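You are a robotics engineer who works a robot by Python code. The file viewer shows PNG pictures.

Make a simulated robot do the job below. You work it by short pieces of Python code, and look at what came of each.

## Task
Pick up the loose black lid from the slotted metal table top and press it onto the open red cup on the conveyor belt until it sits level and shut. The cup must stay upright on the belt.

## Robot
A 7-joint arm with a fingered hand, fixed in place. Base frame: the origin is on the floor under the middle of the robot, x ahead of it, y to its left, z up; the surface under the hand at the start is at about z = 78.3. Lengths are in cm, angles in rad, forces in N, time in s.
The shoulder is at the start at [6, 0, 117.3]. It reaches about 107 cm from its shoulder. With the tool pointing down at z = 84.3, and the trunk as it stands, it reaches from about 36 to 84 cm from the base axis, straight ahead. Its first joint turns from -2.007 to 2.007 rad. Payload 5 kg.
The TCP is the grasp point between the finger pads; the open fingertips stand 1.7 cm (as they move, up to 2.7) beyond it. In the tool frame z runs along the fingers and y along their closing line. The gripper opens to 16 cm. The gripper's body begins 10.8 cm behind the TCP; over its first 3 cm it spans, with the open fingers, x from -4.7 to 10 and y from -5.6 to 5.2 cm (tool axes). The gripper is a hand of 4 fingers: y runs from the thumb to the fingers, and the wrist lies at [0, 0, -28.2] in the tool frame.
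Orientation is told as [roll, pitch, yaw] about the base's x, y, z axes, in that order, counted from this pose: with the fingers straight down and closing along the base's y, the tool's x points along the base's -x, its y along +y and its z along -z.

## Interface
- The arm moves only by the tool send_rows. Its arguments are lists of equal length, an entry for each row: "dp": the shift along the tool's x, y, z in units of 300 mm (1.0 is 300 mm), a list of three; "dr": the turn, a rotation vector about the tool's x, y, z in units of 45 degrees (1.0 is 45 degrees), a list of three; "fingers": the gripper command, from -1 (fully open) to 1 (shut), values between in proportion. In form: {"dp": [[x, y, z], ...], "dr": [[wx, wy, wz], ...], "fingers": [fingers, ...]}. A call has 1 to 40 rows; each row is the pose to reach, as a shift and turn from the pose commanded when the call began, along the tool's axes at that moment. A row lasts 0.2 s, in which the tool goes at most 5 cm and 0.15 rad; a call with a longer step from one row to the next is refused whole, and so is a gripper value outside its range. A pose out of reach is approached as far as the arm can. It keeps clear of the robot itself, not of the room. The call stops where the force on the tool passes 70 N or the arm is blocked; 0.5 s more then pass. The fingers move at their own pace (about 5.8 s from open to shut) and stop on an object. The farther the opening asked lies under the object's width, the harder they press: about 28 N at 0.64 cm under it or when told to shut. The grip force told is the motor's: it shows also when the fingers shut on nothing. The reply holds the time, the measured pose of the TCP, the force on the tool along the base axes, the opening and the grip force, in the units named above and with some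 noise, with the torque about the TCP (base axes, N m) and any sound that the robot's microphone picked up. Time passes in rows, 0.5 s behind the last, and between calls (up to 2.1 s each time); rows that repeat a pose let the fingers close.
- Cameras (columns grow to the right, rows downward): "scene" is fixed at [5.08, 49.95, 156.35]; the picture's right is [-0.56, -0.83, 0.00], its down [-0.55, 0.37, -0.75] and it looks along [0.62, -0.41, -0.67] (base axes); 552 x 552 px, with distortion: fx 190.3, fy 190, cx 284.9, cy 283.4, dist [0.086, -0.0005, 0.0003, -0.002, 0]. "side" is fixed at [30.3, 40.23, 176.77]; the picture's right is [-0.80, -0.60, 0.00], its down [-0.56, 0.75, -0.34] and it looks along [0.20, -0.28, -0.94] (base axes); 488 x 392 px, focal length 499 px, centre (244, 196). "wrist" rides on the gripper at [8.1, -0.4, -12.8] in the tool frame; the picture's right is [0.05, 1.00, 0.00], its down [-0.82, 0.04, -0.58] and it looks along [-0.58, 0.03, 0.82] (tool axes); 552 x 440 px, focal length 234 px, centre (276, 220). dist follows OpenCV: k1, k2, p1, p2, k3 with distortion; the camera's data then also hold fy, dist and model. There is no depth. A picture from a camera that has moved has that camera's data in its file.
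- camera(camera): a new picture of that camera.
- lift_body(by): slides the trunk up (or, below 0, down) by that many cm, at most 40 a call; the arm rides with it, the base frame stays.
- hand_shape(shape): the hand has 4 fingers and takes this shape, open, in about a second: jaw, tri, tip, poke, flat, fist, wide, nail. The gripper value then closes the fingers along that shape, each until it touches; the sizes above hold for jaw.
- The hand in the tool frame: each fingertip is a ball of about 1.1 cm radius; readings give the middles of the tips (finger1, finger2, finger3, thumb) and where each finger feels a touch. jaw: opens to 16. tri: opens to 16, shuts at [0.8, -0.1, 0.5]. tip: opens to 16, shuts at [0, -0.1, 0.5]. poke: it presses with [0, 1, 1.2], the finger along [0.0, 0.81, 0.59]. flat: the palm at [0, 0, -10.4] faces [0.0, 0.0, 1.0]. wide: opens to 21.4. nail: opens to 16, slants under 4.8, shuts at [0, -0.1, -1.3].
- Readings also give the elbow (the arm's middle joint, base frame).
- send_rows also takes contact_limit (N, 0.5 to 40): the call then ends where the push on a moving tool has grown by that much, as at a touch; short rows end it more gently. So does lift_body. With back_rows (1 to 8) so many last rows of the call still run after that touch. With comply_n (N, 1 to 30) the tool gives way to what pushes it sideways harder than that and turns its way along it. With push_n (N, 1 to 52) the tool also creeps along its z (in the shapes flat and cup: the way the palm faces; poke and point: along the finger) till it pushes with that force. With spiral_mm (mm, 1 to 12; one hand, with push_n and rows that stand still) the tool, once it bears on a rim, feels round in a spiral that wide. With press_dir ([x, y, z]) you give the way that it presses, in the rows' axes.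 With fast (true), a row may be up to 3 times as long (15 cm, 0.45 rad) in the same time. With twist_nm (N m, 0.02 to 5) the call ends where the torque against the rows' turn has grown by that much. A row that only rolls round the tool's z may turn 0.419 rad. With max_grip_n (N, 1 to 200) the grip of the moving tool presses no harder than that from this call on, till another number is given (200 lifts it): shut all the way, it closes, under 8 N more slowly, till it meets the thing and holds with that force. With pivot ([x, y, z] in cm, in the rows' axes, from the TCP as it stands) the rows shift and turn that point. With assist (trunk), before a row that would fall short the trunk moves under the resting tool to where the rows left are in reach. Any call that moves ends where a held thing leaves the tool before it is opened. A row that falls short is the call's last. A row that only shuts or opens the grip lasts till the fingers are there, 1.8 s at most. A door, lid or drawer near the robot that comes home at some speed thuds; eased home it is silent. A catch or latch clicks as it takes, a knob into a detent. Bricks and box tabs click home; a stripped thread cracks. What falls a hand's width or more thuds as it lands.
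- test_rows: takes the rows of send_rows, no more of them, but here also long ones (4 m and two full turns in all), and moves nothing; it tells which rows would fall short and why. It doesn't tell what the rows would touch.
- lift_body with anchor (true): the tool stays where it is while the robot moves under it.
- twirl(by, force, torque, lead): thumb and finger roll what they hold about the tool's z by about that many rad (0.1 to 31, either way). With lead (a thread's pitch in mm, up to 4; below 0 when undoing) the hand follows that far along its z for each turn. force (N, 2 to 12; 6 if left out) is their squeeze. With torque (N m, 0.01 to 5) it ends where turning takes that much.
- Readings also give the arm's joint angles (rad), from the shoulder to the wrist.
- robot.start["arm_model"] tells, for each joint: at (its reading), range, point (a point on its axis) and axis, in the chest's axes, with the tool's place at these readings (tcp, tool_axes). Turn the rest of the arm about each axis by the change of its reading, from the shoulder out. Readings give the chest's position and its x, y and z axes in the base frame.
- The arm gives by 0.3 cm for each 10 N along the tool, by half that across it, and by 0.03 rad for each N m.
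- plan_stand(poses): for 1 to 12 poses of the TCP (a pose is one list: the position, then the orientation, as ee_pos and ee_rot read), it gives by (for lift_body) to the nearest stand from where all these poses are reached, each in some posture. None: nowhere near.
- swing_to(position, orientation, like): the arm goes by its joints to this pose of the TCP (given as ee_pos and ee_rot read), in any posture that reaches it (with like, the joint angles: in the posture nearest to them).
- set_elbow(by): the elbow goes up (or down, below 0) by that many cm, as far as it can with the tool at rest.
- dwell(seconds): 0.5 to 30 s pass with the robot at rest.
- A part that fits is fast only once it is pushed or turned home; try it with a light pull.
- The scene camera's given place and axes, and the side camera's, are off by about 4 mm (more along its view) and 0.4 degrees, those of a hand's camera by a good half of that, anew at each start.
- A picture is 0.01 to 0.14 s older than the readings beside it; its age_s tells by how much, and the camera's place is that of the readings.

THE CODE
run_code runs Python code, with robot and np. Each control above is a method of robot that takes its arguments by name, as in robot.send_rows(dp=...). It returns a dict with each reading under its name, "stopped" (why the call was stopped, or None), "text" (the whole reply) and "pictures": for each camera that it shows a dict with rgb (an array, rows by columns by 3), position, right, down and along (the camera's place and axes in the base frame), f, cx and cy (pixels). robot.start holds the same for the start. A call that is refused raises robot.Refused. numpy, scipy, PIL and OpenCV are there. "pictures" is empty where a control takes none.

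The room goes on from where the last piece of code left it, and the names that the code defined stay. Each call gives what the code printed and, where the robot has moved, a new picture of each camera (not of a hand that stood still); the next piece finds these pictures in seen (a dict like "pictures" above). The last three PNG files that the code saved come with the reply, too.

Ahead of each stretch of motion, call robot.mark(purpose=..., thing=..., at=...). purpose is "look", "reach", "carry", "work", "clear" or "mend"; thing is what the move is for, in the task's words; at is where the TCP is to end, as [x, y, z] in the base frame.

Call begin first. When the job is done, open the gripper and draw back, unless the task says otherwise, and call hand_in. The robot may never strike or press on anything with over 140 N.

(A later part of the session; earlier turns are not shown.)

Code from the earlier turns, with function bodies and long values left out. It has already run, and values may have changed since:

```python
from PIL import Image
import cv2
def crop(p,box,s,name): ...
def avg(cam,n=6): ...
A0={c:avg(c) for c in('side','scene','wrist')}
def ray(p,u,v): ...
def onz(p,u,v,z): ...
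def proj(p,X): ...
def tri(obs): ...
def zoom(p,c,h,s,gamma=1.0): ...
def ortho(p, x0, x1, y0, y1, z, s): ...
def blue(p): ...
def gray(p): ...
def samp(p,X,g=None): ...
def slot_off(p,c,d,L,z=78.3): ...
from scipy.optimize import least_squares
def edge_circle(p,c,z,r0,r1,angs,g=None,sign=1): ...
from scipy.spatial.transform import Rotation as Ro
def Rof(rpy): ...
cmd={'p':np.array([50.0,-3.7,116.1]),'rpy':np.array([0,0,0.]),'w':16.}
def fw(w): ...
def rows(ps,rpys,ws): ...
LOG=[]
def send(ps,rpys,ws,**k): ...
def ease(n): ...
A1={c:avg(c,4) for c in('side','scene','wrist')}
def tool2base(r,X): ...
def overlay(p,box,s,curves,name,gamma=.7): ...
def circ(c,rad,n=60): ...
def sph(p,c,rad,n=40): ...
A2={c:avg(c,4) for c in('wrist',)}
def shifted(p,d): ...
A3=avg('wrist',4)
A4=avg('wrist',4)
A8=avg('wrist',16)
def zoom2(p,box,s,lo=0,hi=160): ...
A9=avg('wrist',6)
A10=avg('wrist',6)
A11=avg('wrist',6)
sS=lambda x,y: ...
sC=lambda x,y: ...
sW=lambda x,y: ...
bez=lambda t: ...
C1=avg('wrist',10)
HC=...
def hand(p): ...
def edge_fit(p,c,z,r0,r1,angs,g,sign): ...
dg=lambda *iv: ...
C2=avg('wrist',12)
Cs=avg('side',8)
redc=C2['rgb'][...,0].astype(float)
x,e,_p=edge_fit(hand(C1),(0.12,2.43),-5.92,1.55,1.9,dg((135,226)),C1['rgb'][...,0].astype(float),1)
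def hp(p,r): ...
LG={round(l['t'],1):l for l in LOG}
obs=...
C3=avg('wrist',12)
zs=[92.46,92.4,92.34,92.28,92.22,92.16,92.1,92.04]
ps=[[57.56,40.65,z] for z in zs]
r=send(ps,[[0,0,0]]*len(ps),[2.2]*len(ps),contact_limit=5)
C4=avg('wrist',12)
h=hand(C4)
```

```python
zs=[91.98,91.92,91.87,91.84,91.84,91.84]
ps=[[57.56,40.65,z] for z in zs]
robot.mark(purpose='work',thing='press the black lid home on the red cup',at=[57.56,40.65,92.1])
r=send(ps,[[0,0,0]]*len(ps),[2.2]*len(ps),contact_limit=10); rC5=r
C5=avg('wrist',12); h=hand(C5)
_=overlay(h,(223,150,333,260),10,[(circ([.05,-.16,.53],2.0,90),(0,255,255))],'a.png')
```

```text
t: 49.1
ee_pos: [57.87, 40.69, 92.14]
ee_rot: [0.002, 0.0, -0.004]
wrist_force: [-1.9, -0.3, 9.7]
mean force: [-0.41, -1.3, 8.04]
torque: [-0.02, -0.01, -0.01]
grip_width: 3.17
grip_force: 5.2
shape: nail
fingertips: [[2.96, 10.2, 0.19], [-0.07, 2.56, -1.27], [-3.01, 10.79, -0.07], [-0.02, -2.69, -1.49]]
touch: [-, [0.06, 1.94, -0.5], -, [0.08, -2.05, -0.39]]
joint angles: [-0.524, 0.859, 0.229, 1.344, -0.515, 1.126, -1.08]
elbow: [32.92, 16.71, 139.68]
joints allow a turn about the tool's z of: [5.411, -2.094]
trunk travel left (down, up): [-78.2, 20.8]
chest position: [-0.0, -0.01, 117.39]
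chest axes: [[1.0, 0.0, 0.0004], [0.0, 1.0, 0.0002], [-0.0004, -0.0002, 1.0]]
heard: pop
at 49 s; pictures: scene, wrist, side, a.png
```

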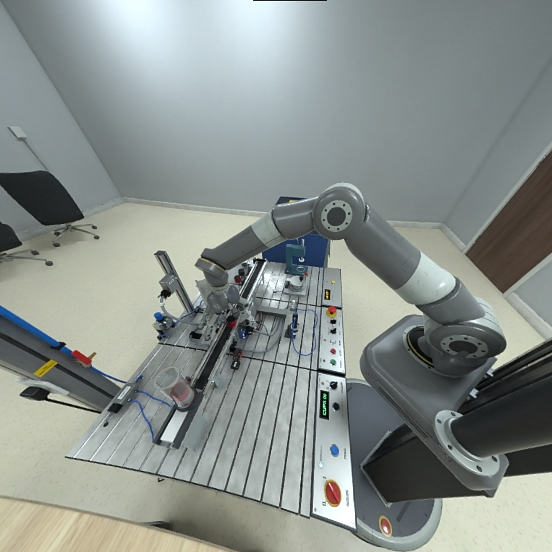

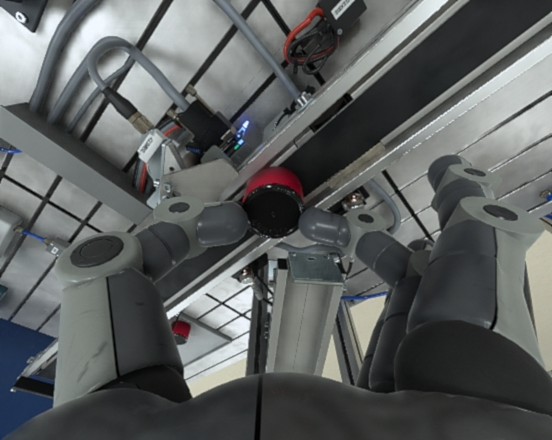

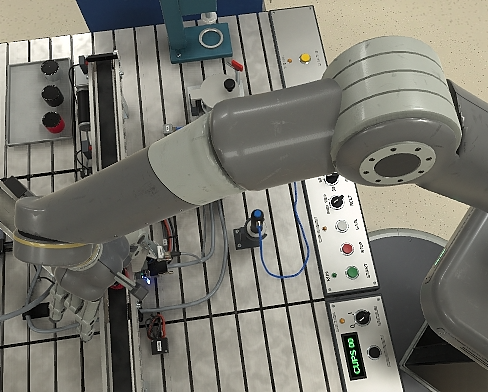

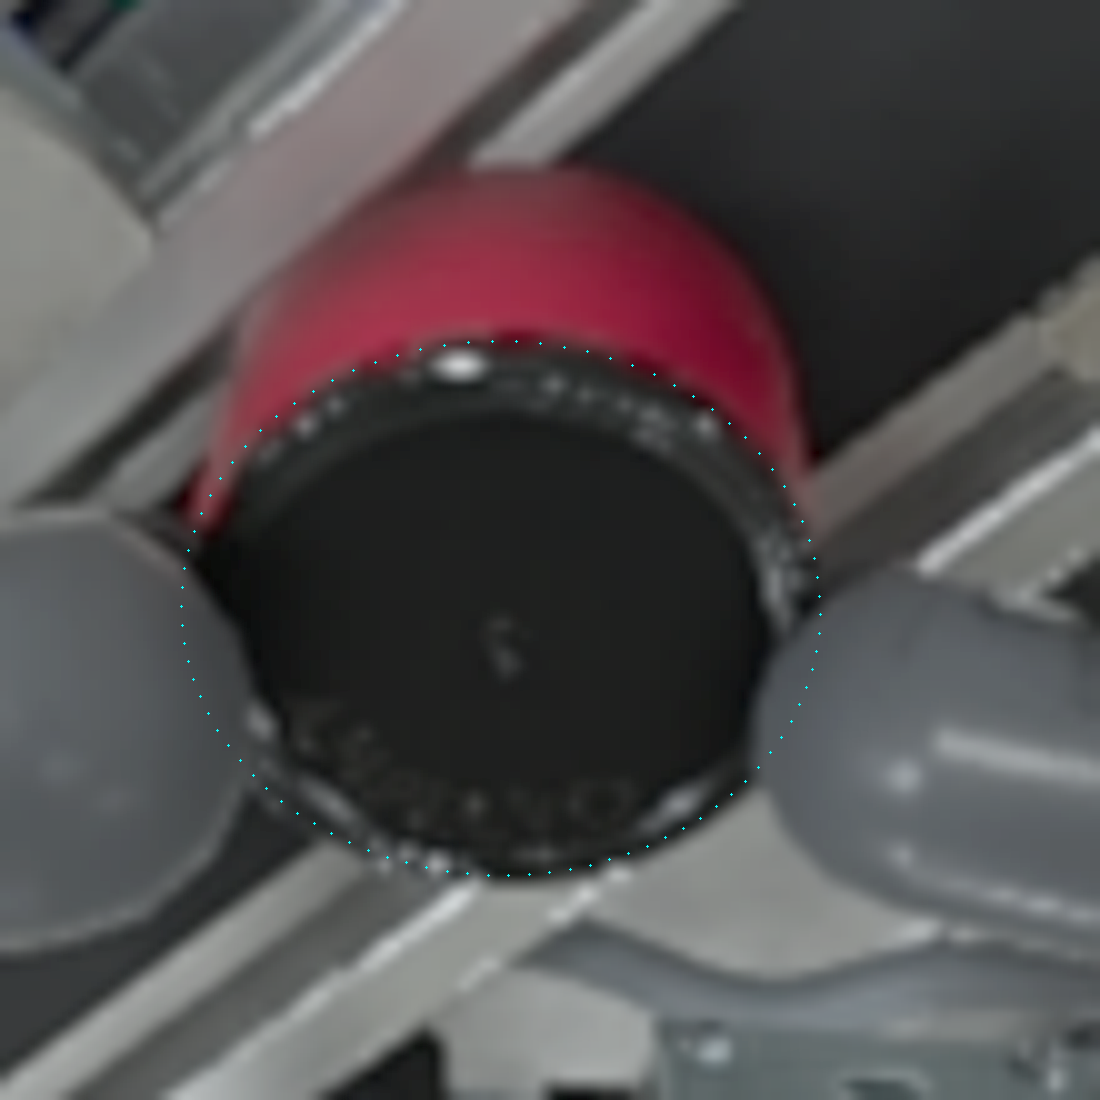

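```python
zs=[92.0,92.18,92.22,92.22,92.22,92.22,92.3,92.7,93.2,93.5]
ws=[2.2,2.2,4.3,4.3,4.3,4.3,4.3,4.3,4.3,4.3]
ps=[[57.58,40.65,z] for z in zs]
robot.mark(purpose='mend',thing='black lid on the red cup',at=[57.58,40.65,93.5])
r=send(ps[:6],[[0,0,0]]*6,ws[:6])
if r['grip_width']>3.9:
    r=send(ps[6:],[[0,0,0]]*4,ws[6:])
rC6=r
C6=avg('wrist',12); h=hand(C6)
_=overlay(h,(223,150,333,260),10,[],'a.png')
```

```text
t: 51.6
ee_pos: [57.87, 40.67, 92.13]
ee_rot: [0.002, 0.002, -0.004]
wrist_force: [-0.4, 0.2, 0.8]
mean force: [0.04, 0.05, 0.36]
torque: [0.0, -0.03, 0.0]
grip_width: 4.23
grip_force: 0.0
shape: nail
fingertips: [[2.99, 12.07, -1.18], [0.05, 3.2, -1.17], [-2.95, 12.07, -1.13], [0.03, -3.38, -1.38]]
joint angles: [-0.522, 0.859, 0.229, 1.344, -0.513, 1.127, -1.082]
elbow: [33.31, 16.67, 139.6]
joints allow a turn about the tool's z of: [5.411, -2.094]
trunk travel left (down, up): [-78.2, 20.8]
chest position: [0.06, 0.03, 117.39]
chest axes: [[1.0, 0.0, -0.0001], [0.0, 1.0, -0.0002], [0.0001, 0.0002, 1.0]]
heard: snap
t: 52.9
ee_pos: [57.75, 40.73, 93.37]
ee_rot: [0.003, 0.002, -0.004]
wrist_force: [0.4, 0.3, 0.5]
torque: [-0.02, 0.0, 0.0]
grip_width: 4.23
grip_force: 0.0
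shape: nail
fingertips: [[2.99, 12.41, -1.47], [0.05, 3.2, -1.17], [-3.03, 12.29, -1.27], [0.03, -3.38, -1.38]]
joint angles: [-0.52, 0.84, 0.232, 1.344, -0.517, 1.15, -1.093]
elbow: [33.09, 16.14, 140.44]
joints allow a turn about the tool's z of: [5.411, -2.094]
trunk travel left (down, up): [-78.2, 20.8]
chest position: [0.06, 0.03, 117.39]
chest axes: [[1.0, 0.0, -0.0001], [0.0, 1.0, -0.0002], [0.0001, 0.0002, 1.0]]
at 53 s; pictures: scene, wrist, side, a.png
```

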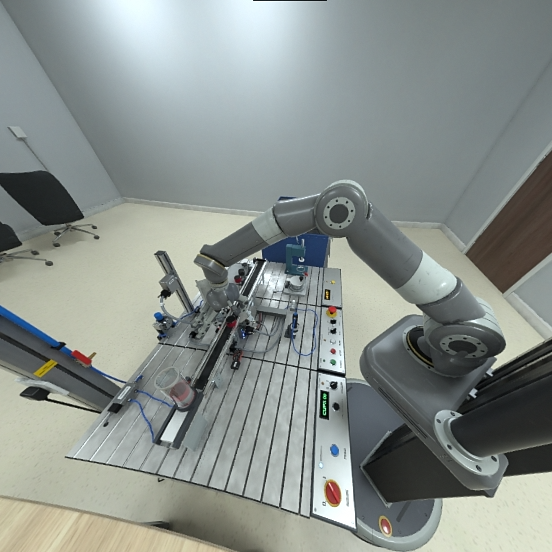

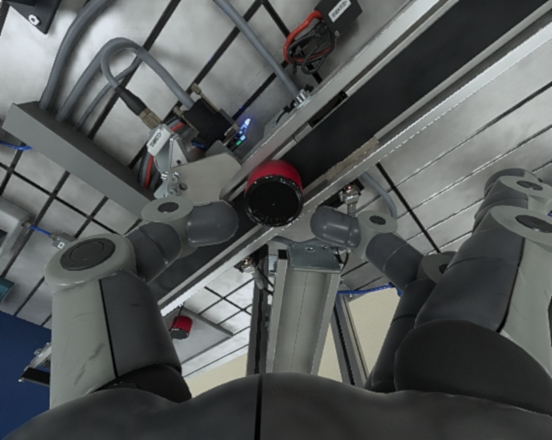

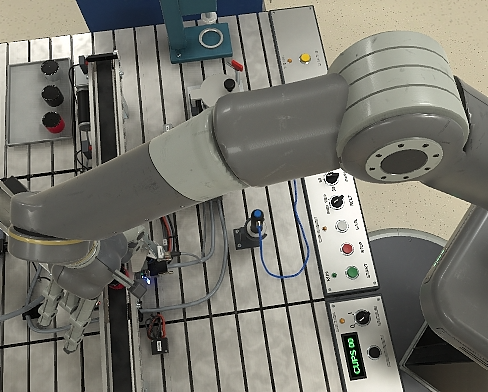

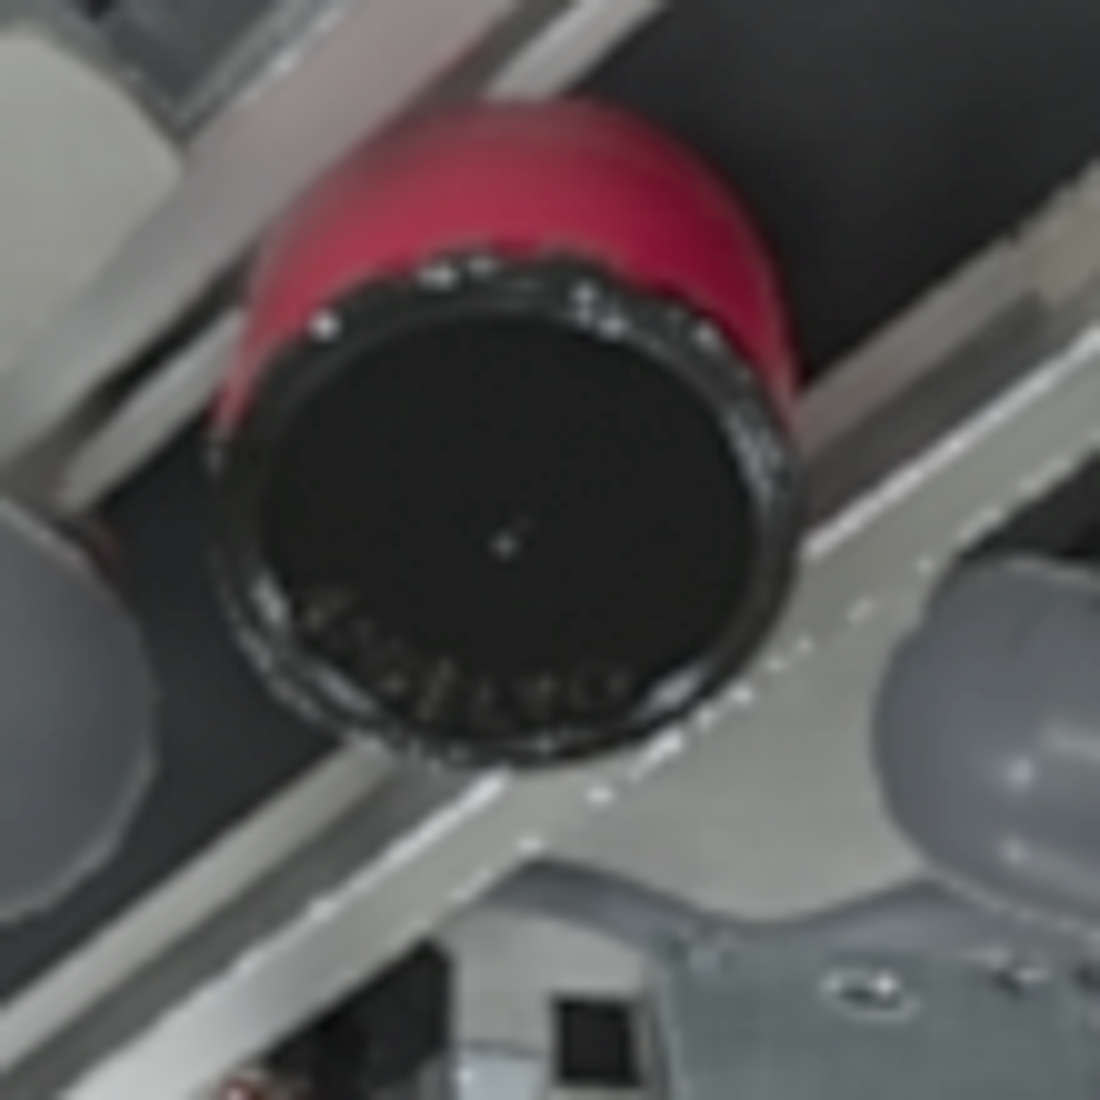

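```python
robot.mark(purpose='work',thing='press the black lid home on the red cup',at=[57.6,40.65,92.7])
zs=[93.5,93.49,93.47,93.44,93.41,93.37,93.33,93.28,93.2]
r=send([[57.56,40.63,z] for z in zs],[[0,0,0]]*len(zs),[0]*len(zs),max_grip_n=12,contact_limit=4)
if r['stopped'] is None and r['grip_width']<1.0:
    zs=list(np.arange(93.08,91.85,-0.11))
    r=send([[57.54,40.63,z] for z in zs],[[0,0,0]]*len(zs),[0]*len(zs),contact_limit=18)
C7=avg('wrist',8); h=hand(C7)
_=overlay(h,(223,150,333,260),10,[],'a.png')
```

```text
t: 56.8
ee_pos: [57.82, 40.62, 93.21]
ee_rot: [0.002, 0.002, -0.004]
wrist_force: [-0.1, 0.7, -0.9]
torque: [0.03, 0.0, 0.01]
grip_width: 0.0
grip_force: 2.4
shape: nail
fingertips: [[2.94, 11.08, -0.46], [-0.02, 0.72, -1.22], [-3.01, 11.62, -0.77], [-0.05, -1.26, -1.41]]
joint angles: [-0.52, 0.843, 0.23, 1.346, -0.515, 1.145, -1.089]
elbow: [32.77, 16.26, 140.19]
joints allow a turn about the tool's z of: [5.411, -2.094]
trunk travel left (down, up): [-78.2, 20.8]
chest position: [0.06, 0.03, 117.39]
chest axes: [[1.0, 0.0, -0.0001], [0.0, 1.0, -0.0002], [0.0001, 0.0002, 1.0]]
t: 59.4
ee_pos: [57.73, 40.71, 92.51]
ee_rot: [0.006, -0.002, -0.002]
wrist_force: [0.2, -0.6, 13.9]
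torque: [-0.04, 0.0, 0.0]
grip_width: 0.0
grip_force: 12.0
shape: nail
fingertips: [[2.98, 9.54, 0.42], [-0.02, 0.61, -1.31], [-3.02, 9.6, 0.4], [-0.05, -1.19, -1.67]]
joint angles: [-0.522, 0.853, 0.23, 1.347, -0.513, 1.126, -1.08]
elbow: [33.12, 16.57, 139.84]
joints allow a turn about the tool's z of: [5.411, -2.094]
trunk travel left (down, up): [-78.2, 20.8]
chest position: [-0.07, 0.01, 117.39]
chest axes: [[1.0, 0.0, 0.0007], [0.0, 1.0, 0.0004], [-0.0007, -0.0004, 1.0]]
at 59 s; pictures: scene, wrist, side, a.png
```

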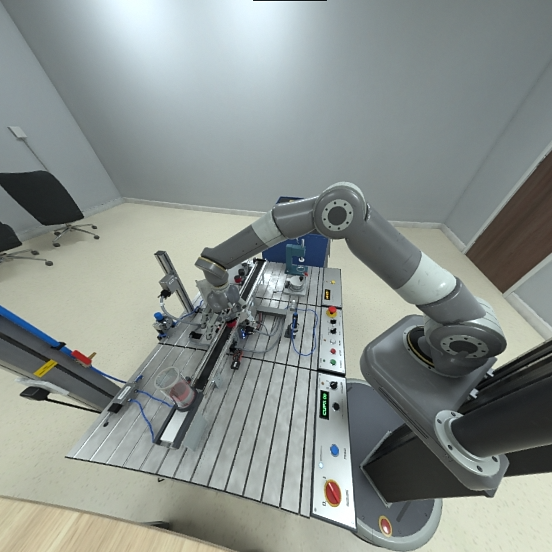

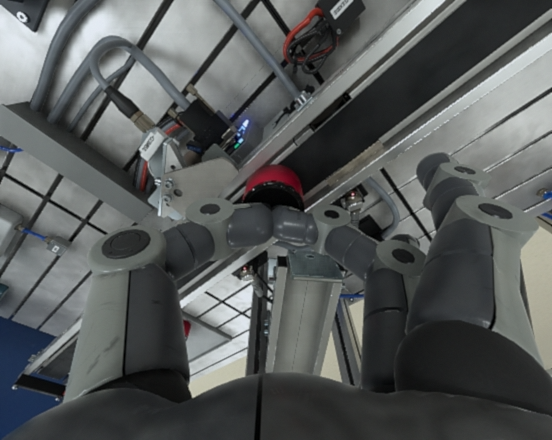

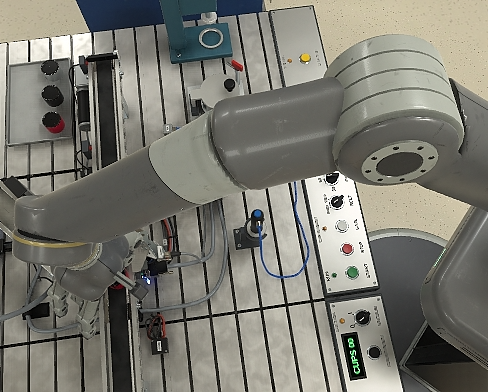

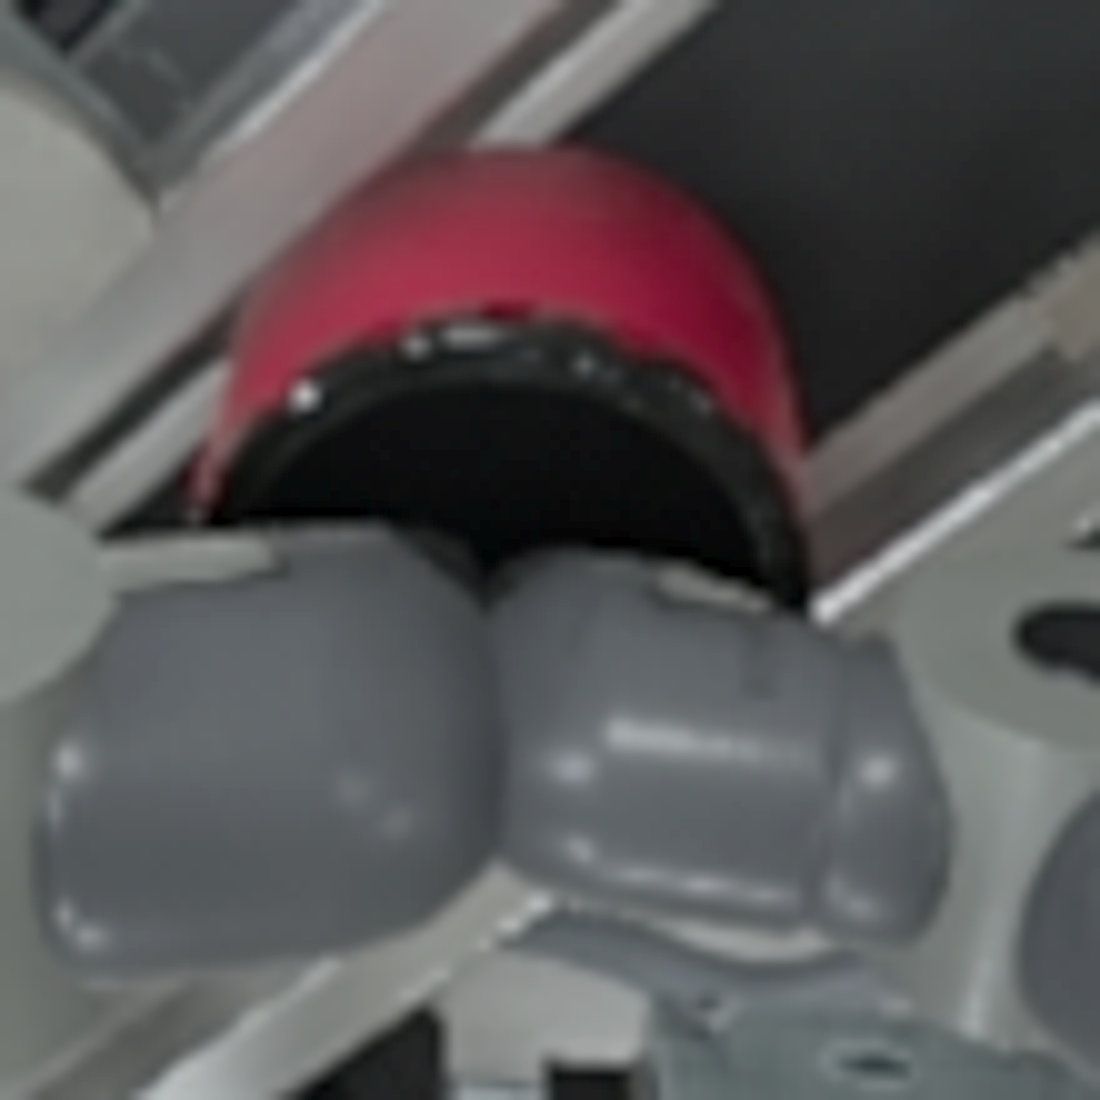

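```python
p0=cmd['p'].copy(); g=np.array([53.5,30.5,108.0])
robot.mark(purpose='clear',thing='closed red cup',at=g.tolist())
n=20; s=ease(n); Pb=np.array([p0,p0+[0,0,7],p0+[0,-1,13],g])
ps=[bez(t) for t in s]; ws=[0 if p[2]<94.3 else 16 for p in ps]
r=send(ps,[[0,0,0]]*n,ws)
E={c:avg(c,12) for c in('side','scene','wrist')}
cw=proj(E['wrist'],[57.8,40.5,92.5])[0]
Image.fromarray(np.hstack([zoom(E['side'],(115,275),25,10,.7),zoom(E['wrist'],cw,31,8,.7)[:496].__array__() if False else cv2.resize(zoom(E['wrist'],cw,32,8,.7),(500,500)),zoom(E['scene'],(231,321),12,21,.7)[:500]])).save('a.png')
Image.fromarray(np.hstack([cv2.resize(p['rgb'],None,fx=1.6,fy=1.6,interpolation=cv2.INTER_CUBIC) for p in(A0['side'],E['side'])])).save('b.png')
Image.fromarray(np.hstack([zoom2(p,(140,235,360,455),3,0,255) for p in(A0['scene'],E['scene'])])).save('c.png')
```

```text
t: 63.7
ee_pos: [53.6, 30.51, 107.94]
ee_rot: [0.004, 0.002, -0.002]
wrist_force: [0.4, 0.2, -0.4]
torque: [-0.03, 0.03, -0.04]
grip_width: 16.0
grip_force: 0.2
shape: nail
fingertips: [[3.01, 12.32, -1.42], [-0.02, 9.02, 0.59], [-2.96, 12.38, -1.55], [0.07, -9.3, 0.37]]
joint angles: [-0.37, 0.445, 0.258, 1.614, -0.48, 1.293, -1.271]
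elbow: [24.33, 8.35, 150.47]
joints allow a turn about the tool's z of: [6.109, -1.92]
trunk travel left (down, up): [-78.2, 20.8]
chest position: [0.07, 0.04, 117.2]
chest axes: [[1.0, 0.0, 0.0], [0.0, 1.0, -0.0001], [0.0, 0.0001, 1.0]]
at 64 s; pictures: scene, wrist, side, a.png, b.png, c.png
```

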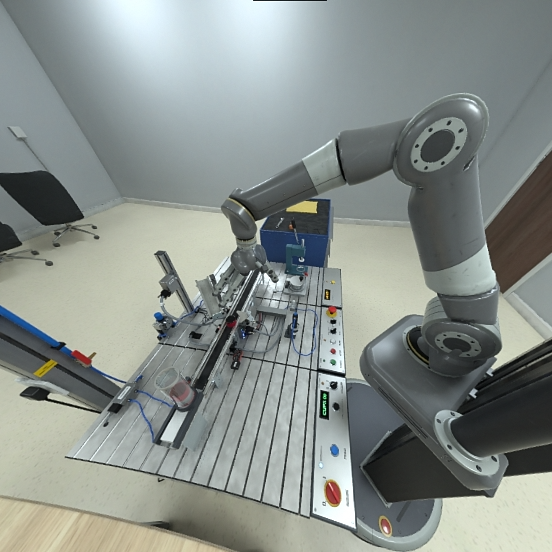

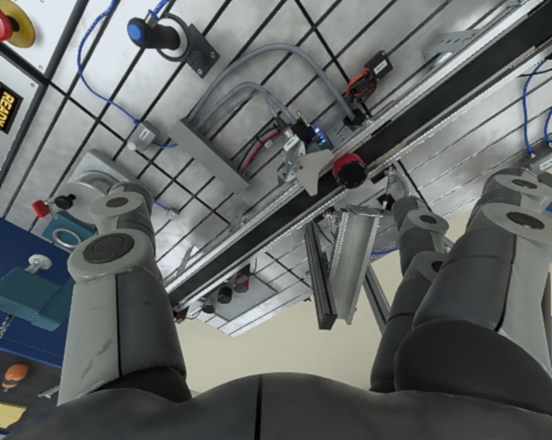

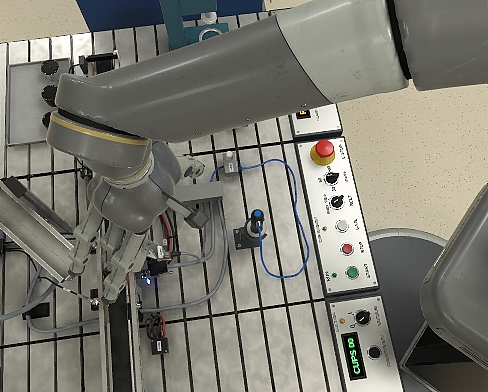

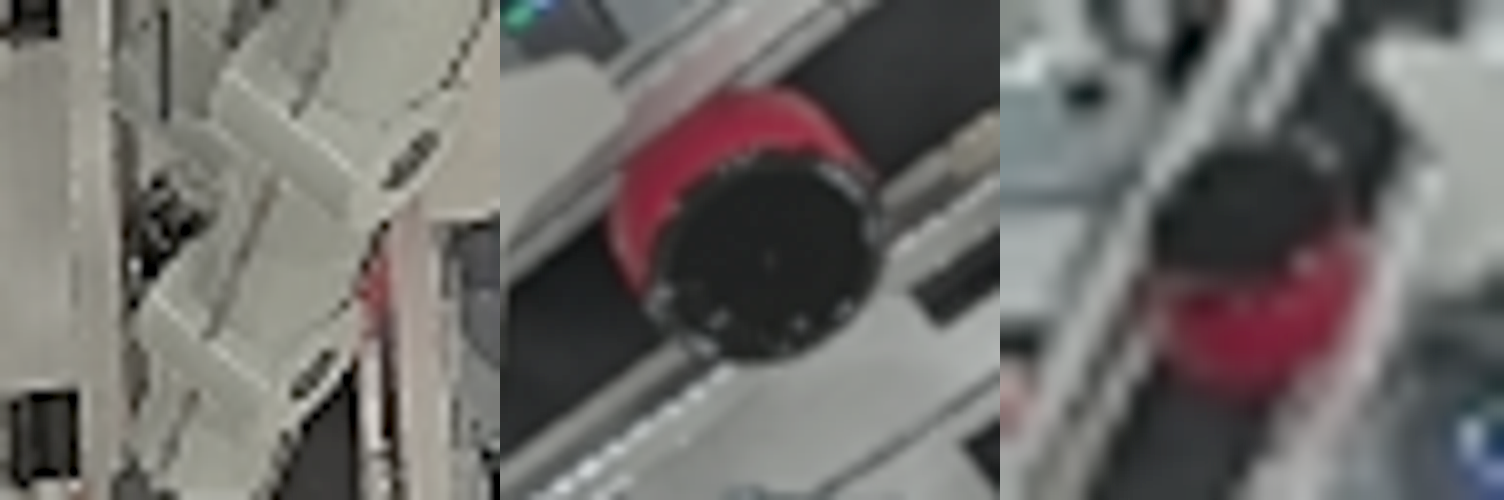

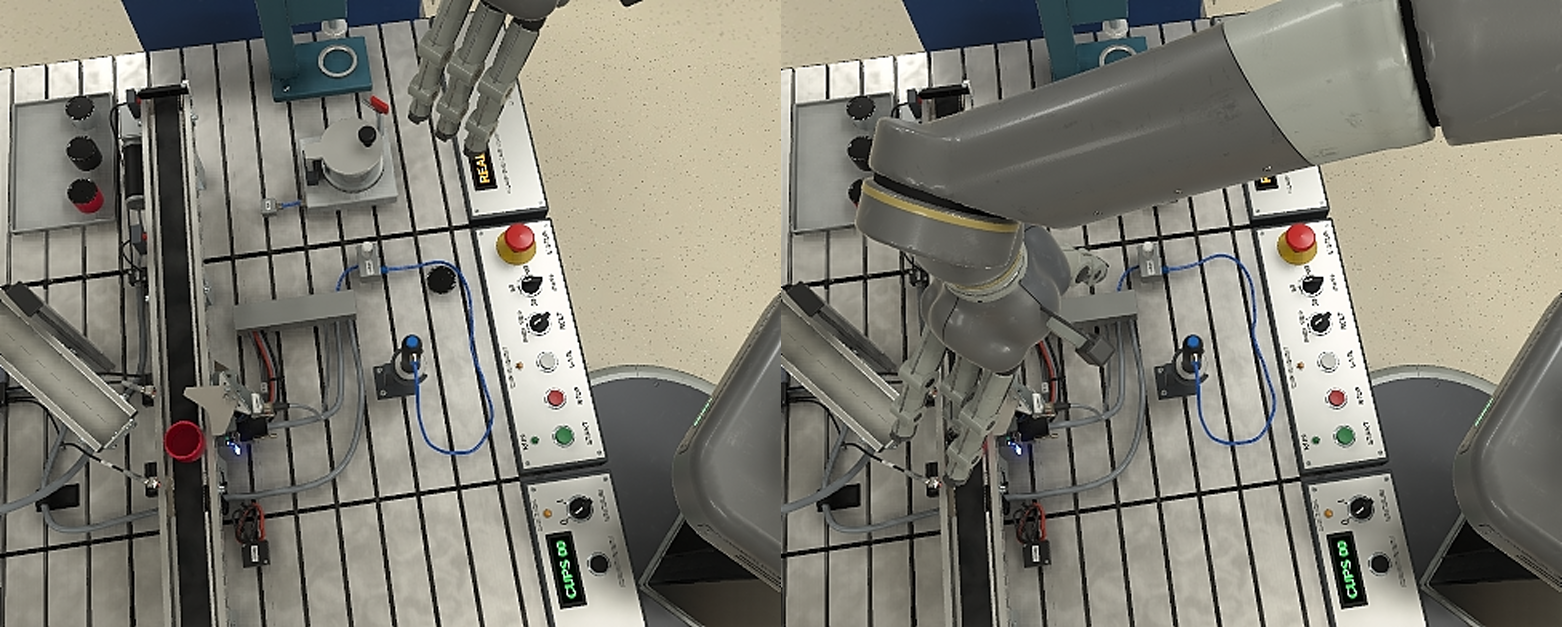

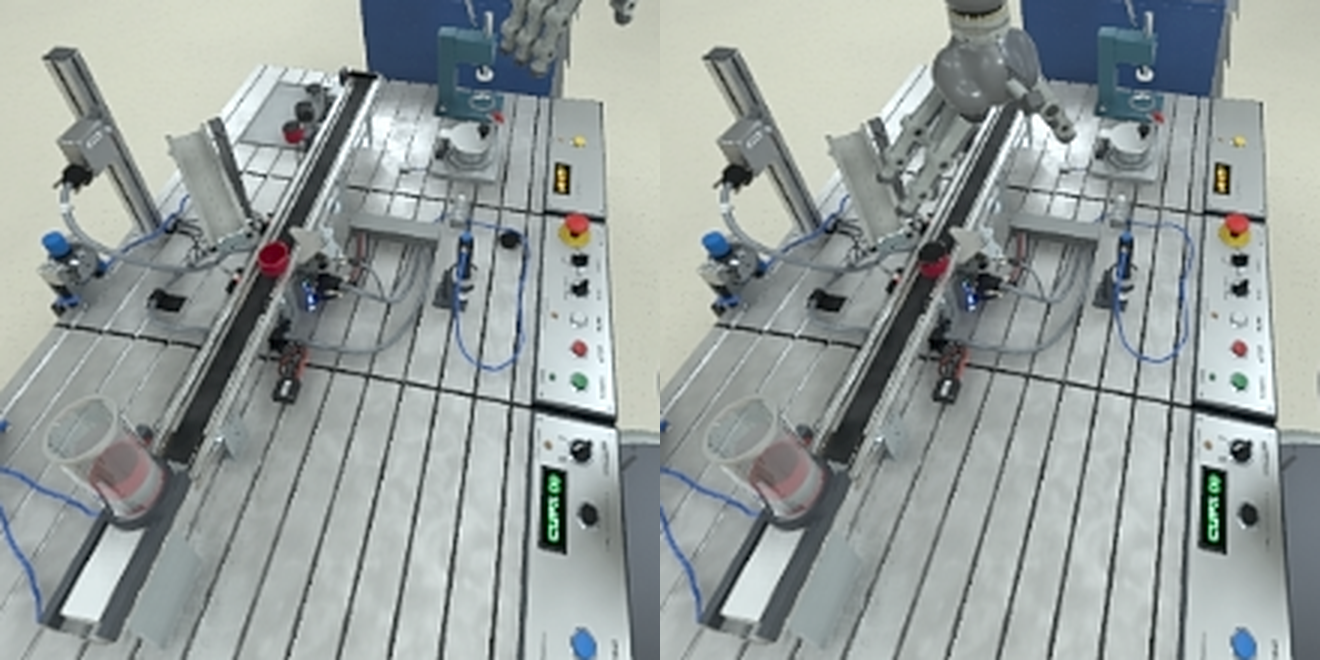

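```python
Image.fromarray(np.hstack([zoom2(p,(295,130,385,300),5,0,255) for p in(A0['side'],Cs,E['side'])])).save('a.png')
h=hand(C6)
a=overlay(h,(233,152,318,237),8,[(circ([.06,-.13,-.5],1.69,70),(0,255,0)),(circ([.06,-.13,-.7],2.0,70),(0,255,255))],None,gamma=.5)
W=E['wrist']; c=onz(W,int(cw[0])-32+270/500*64,int(cw[1])-32+258/500*64,92.85); print(c)
b=overlay(W,(int(cw[0])-20,int(cw[1])-20,int(cw[0])+20,int(cw[1])+20),17,[(circ(c-[0,0,.2],2.0,70),(0,255,255)),(circ(c-[0,0,2.7],2.0,70),(255,255,0))],None)
Image.fromarray(np.hstack([a,b])).save('b.png')
```

```text
[57.765 40.664 92.85 ]
at 64 s; pictures: a.png, b.png
```

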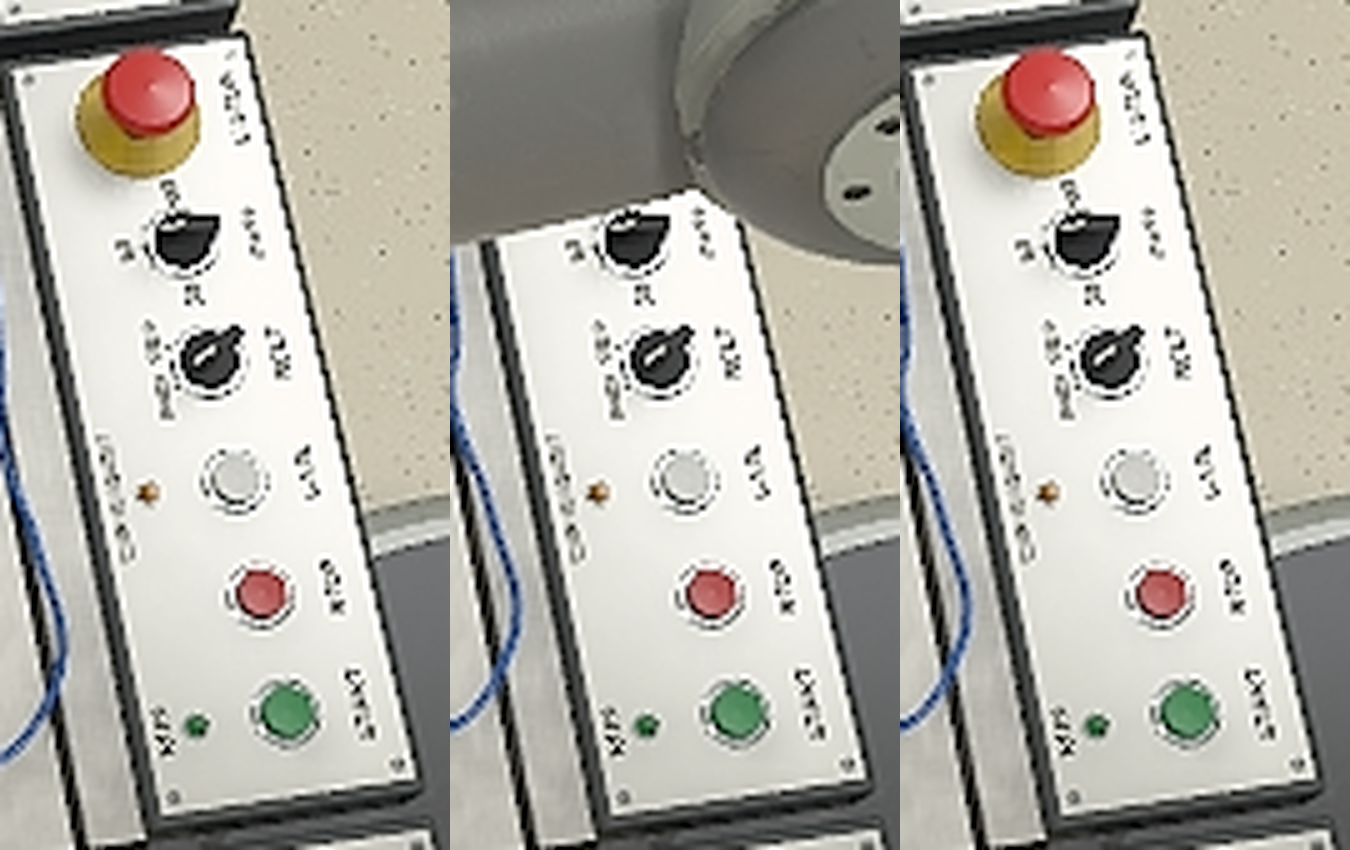

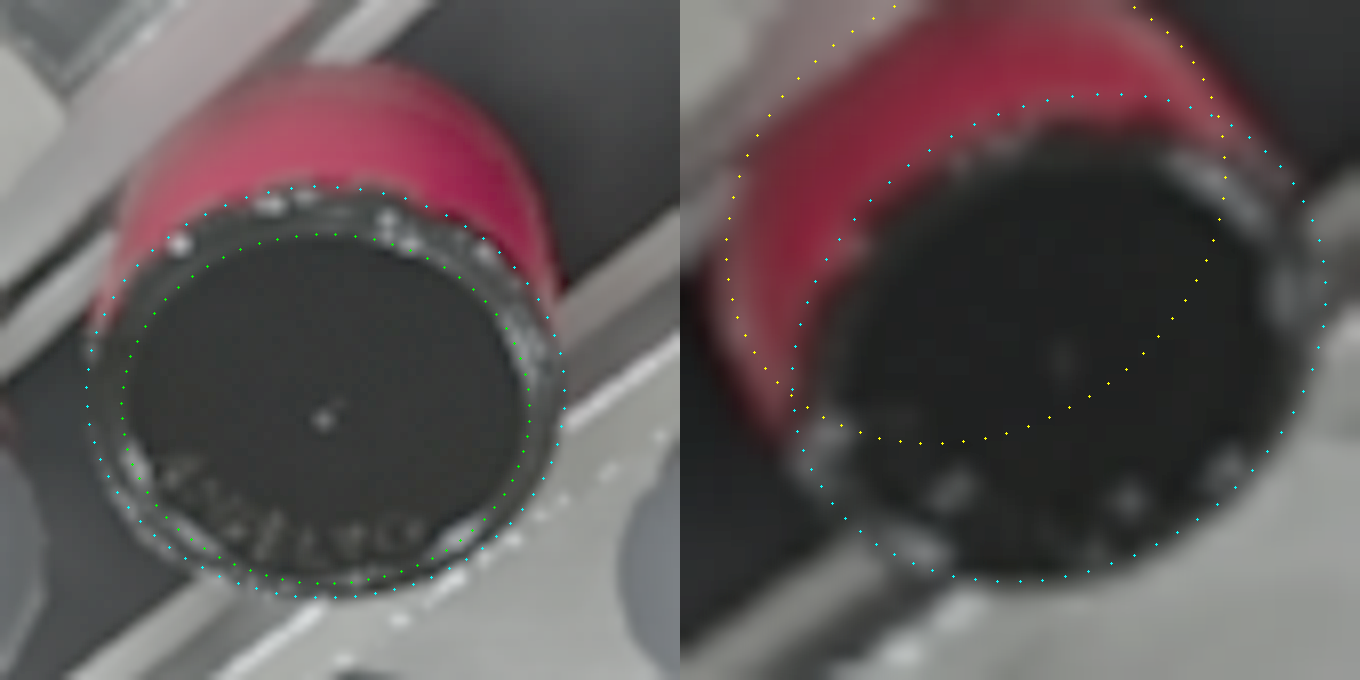

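Request:
hand_in()

```text
Handed in.
```

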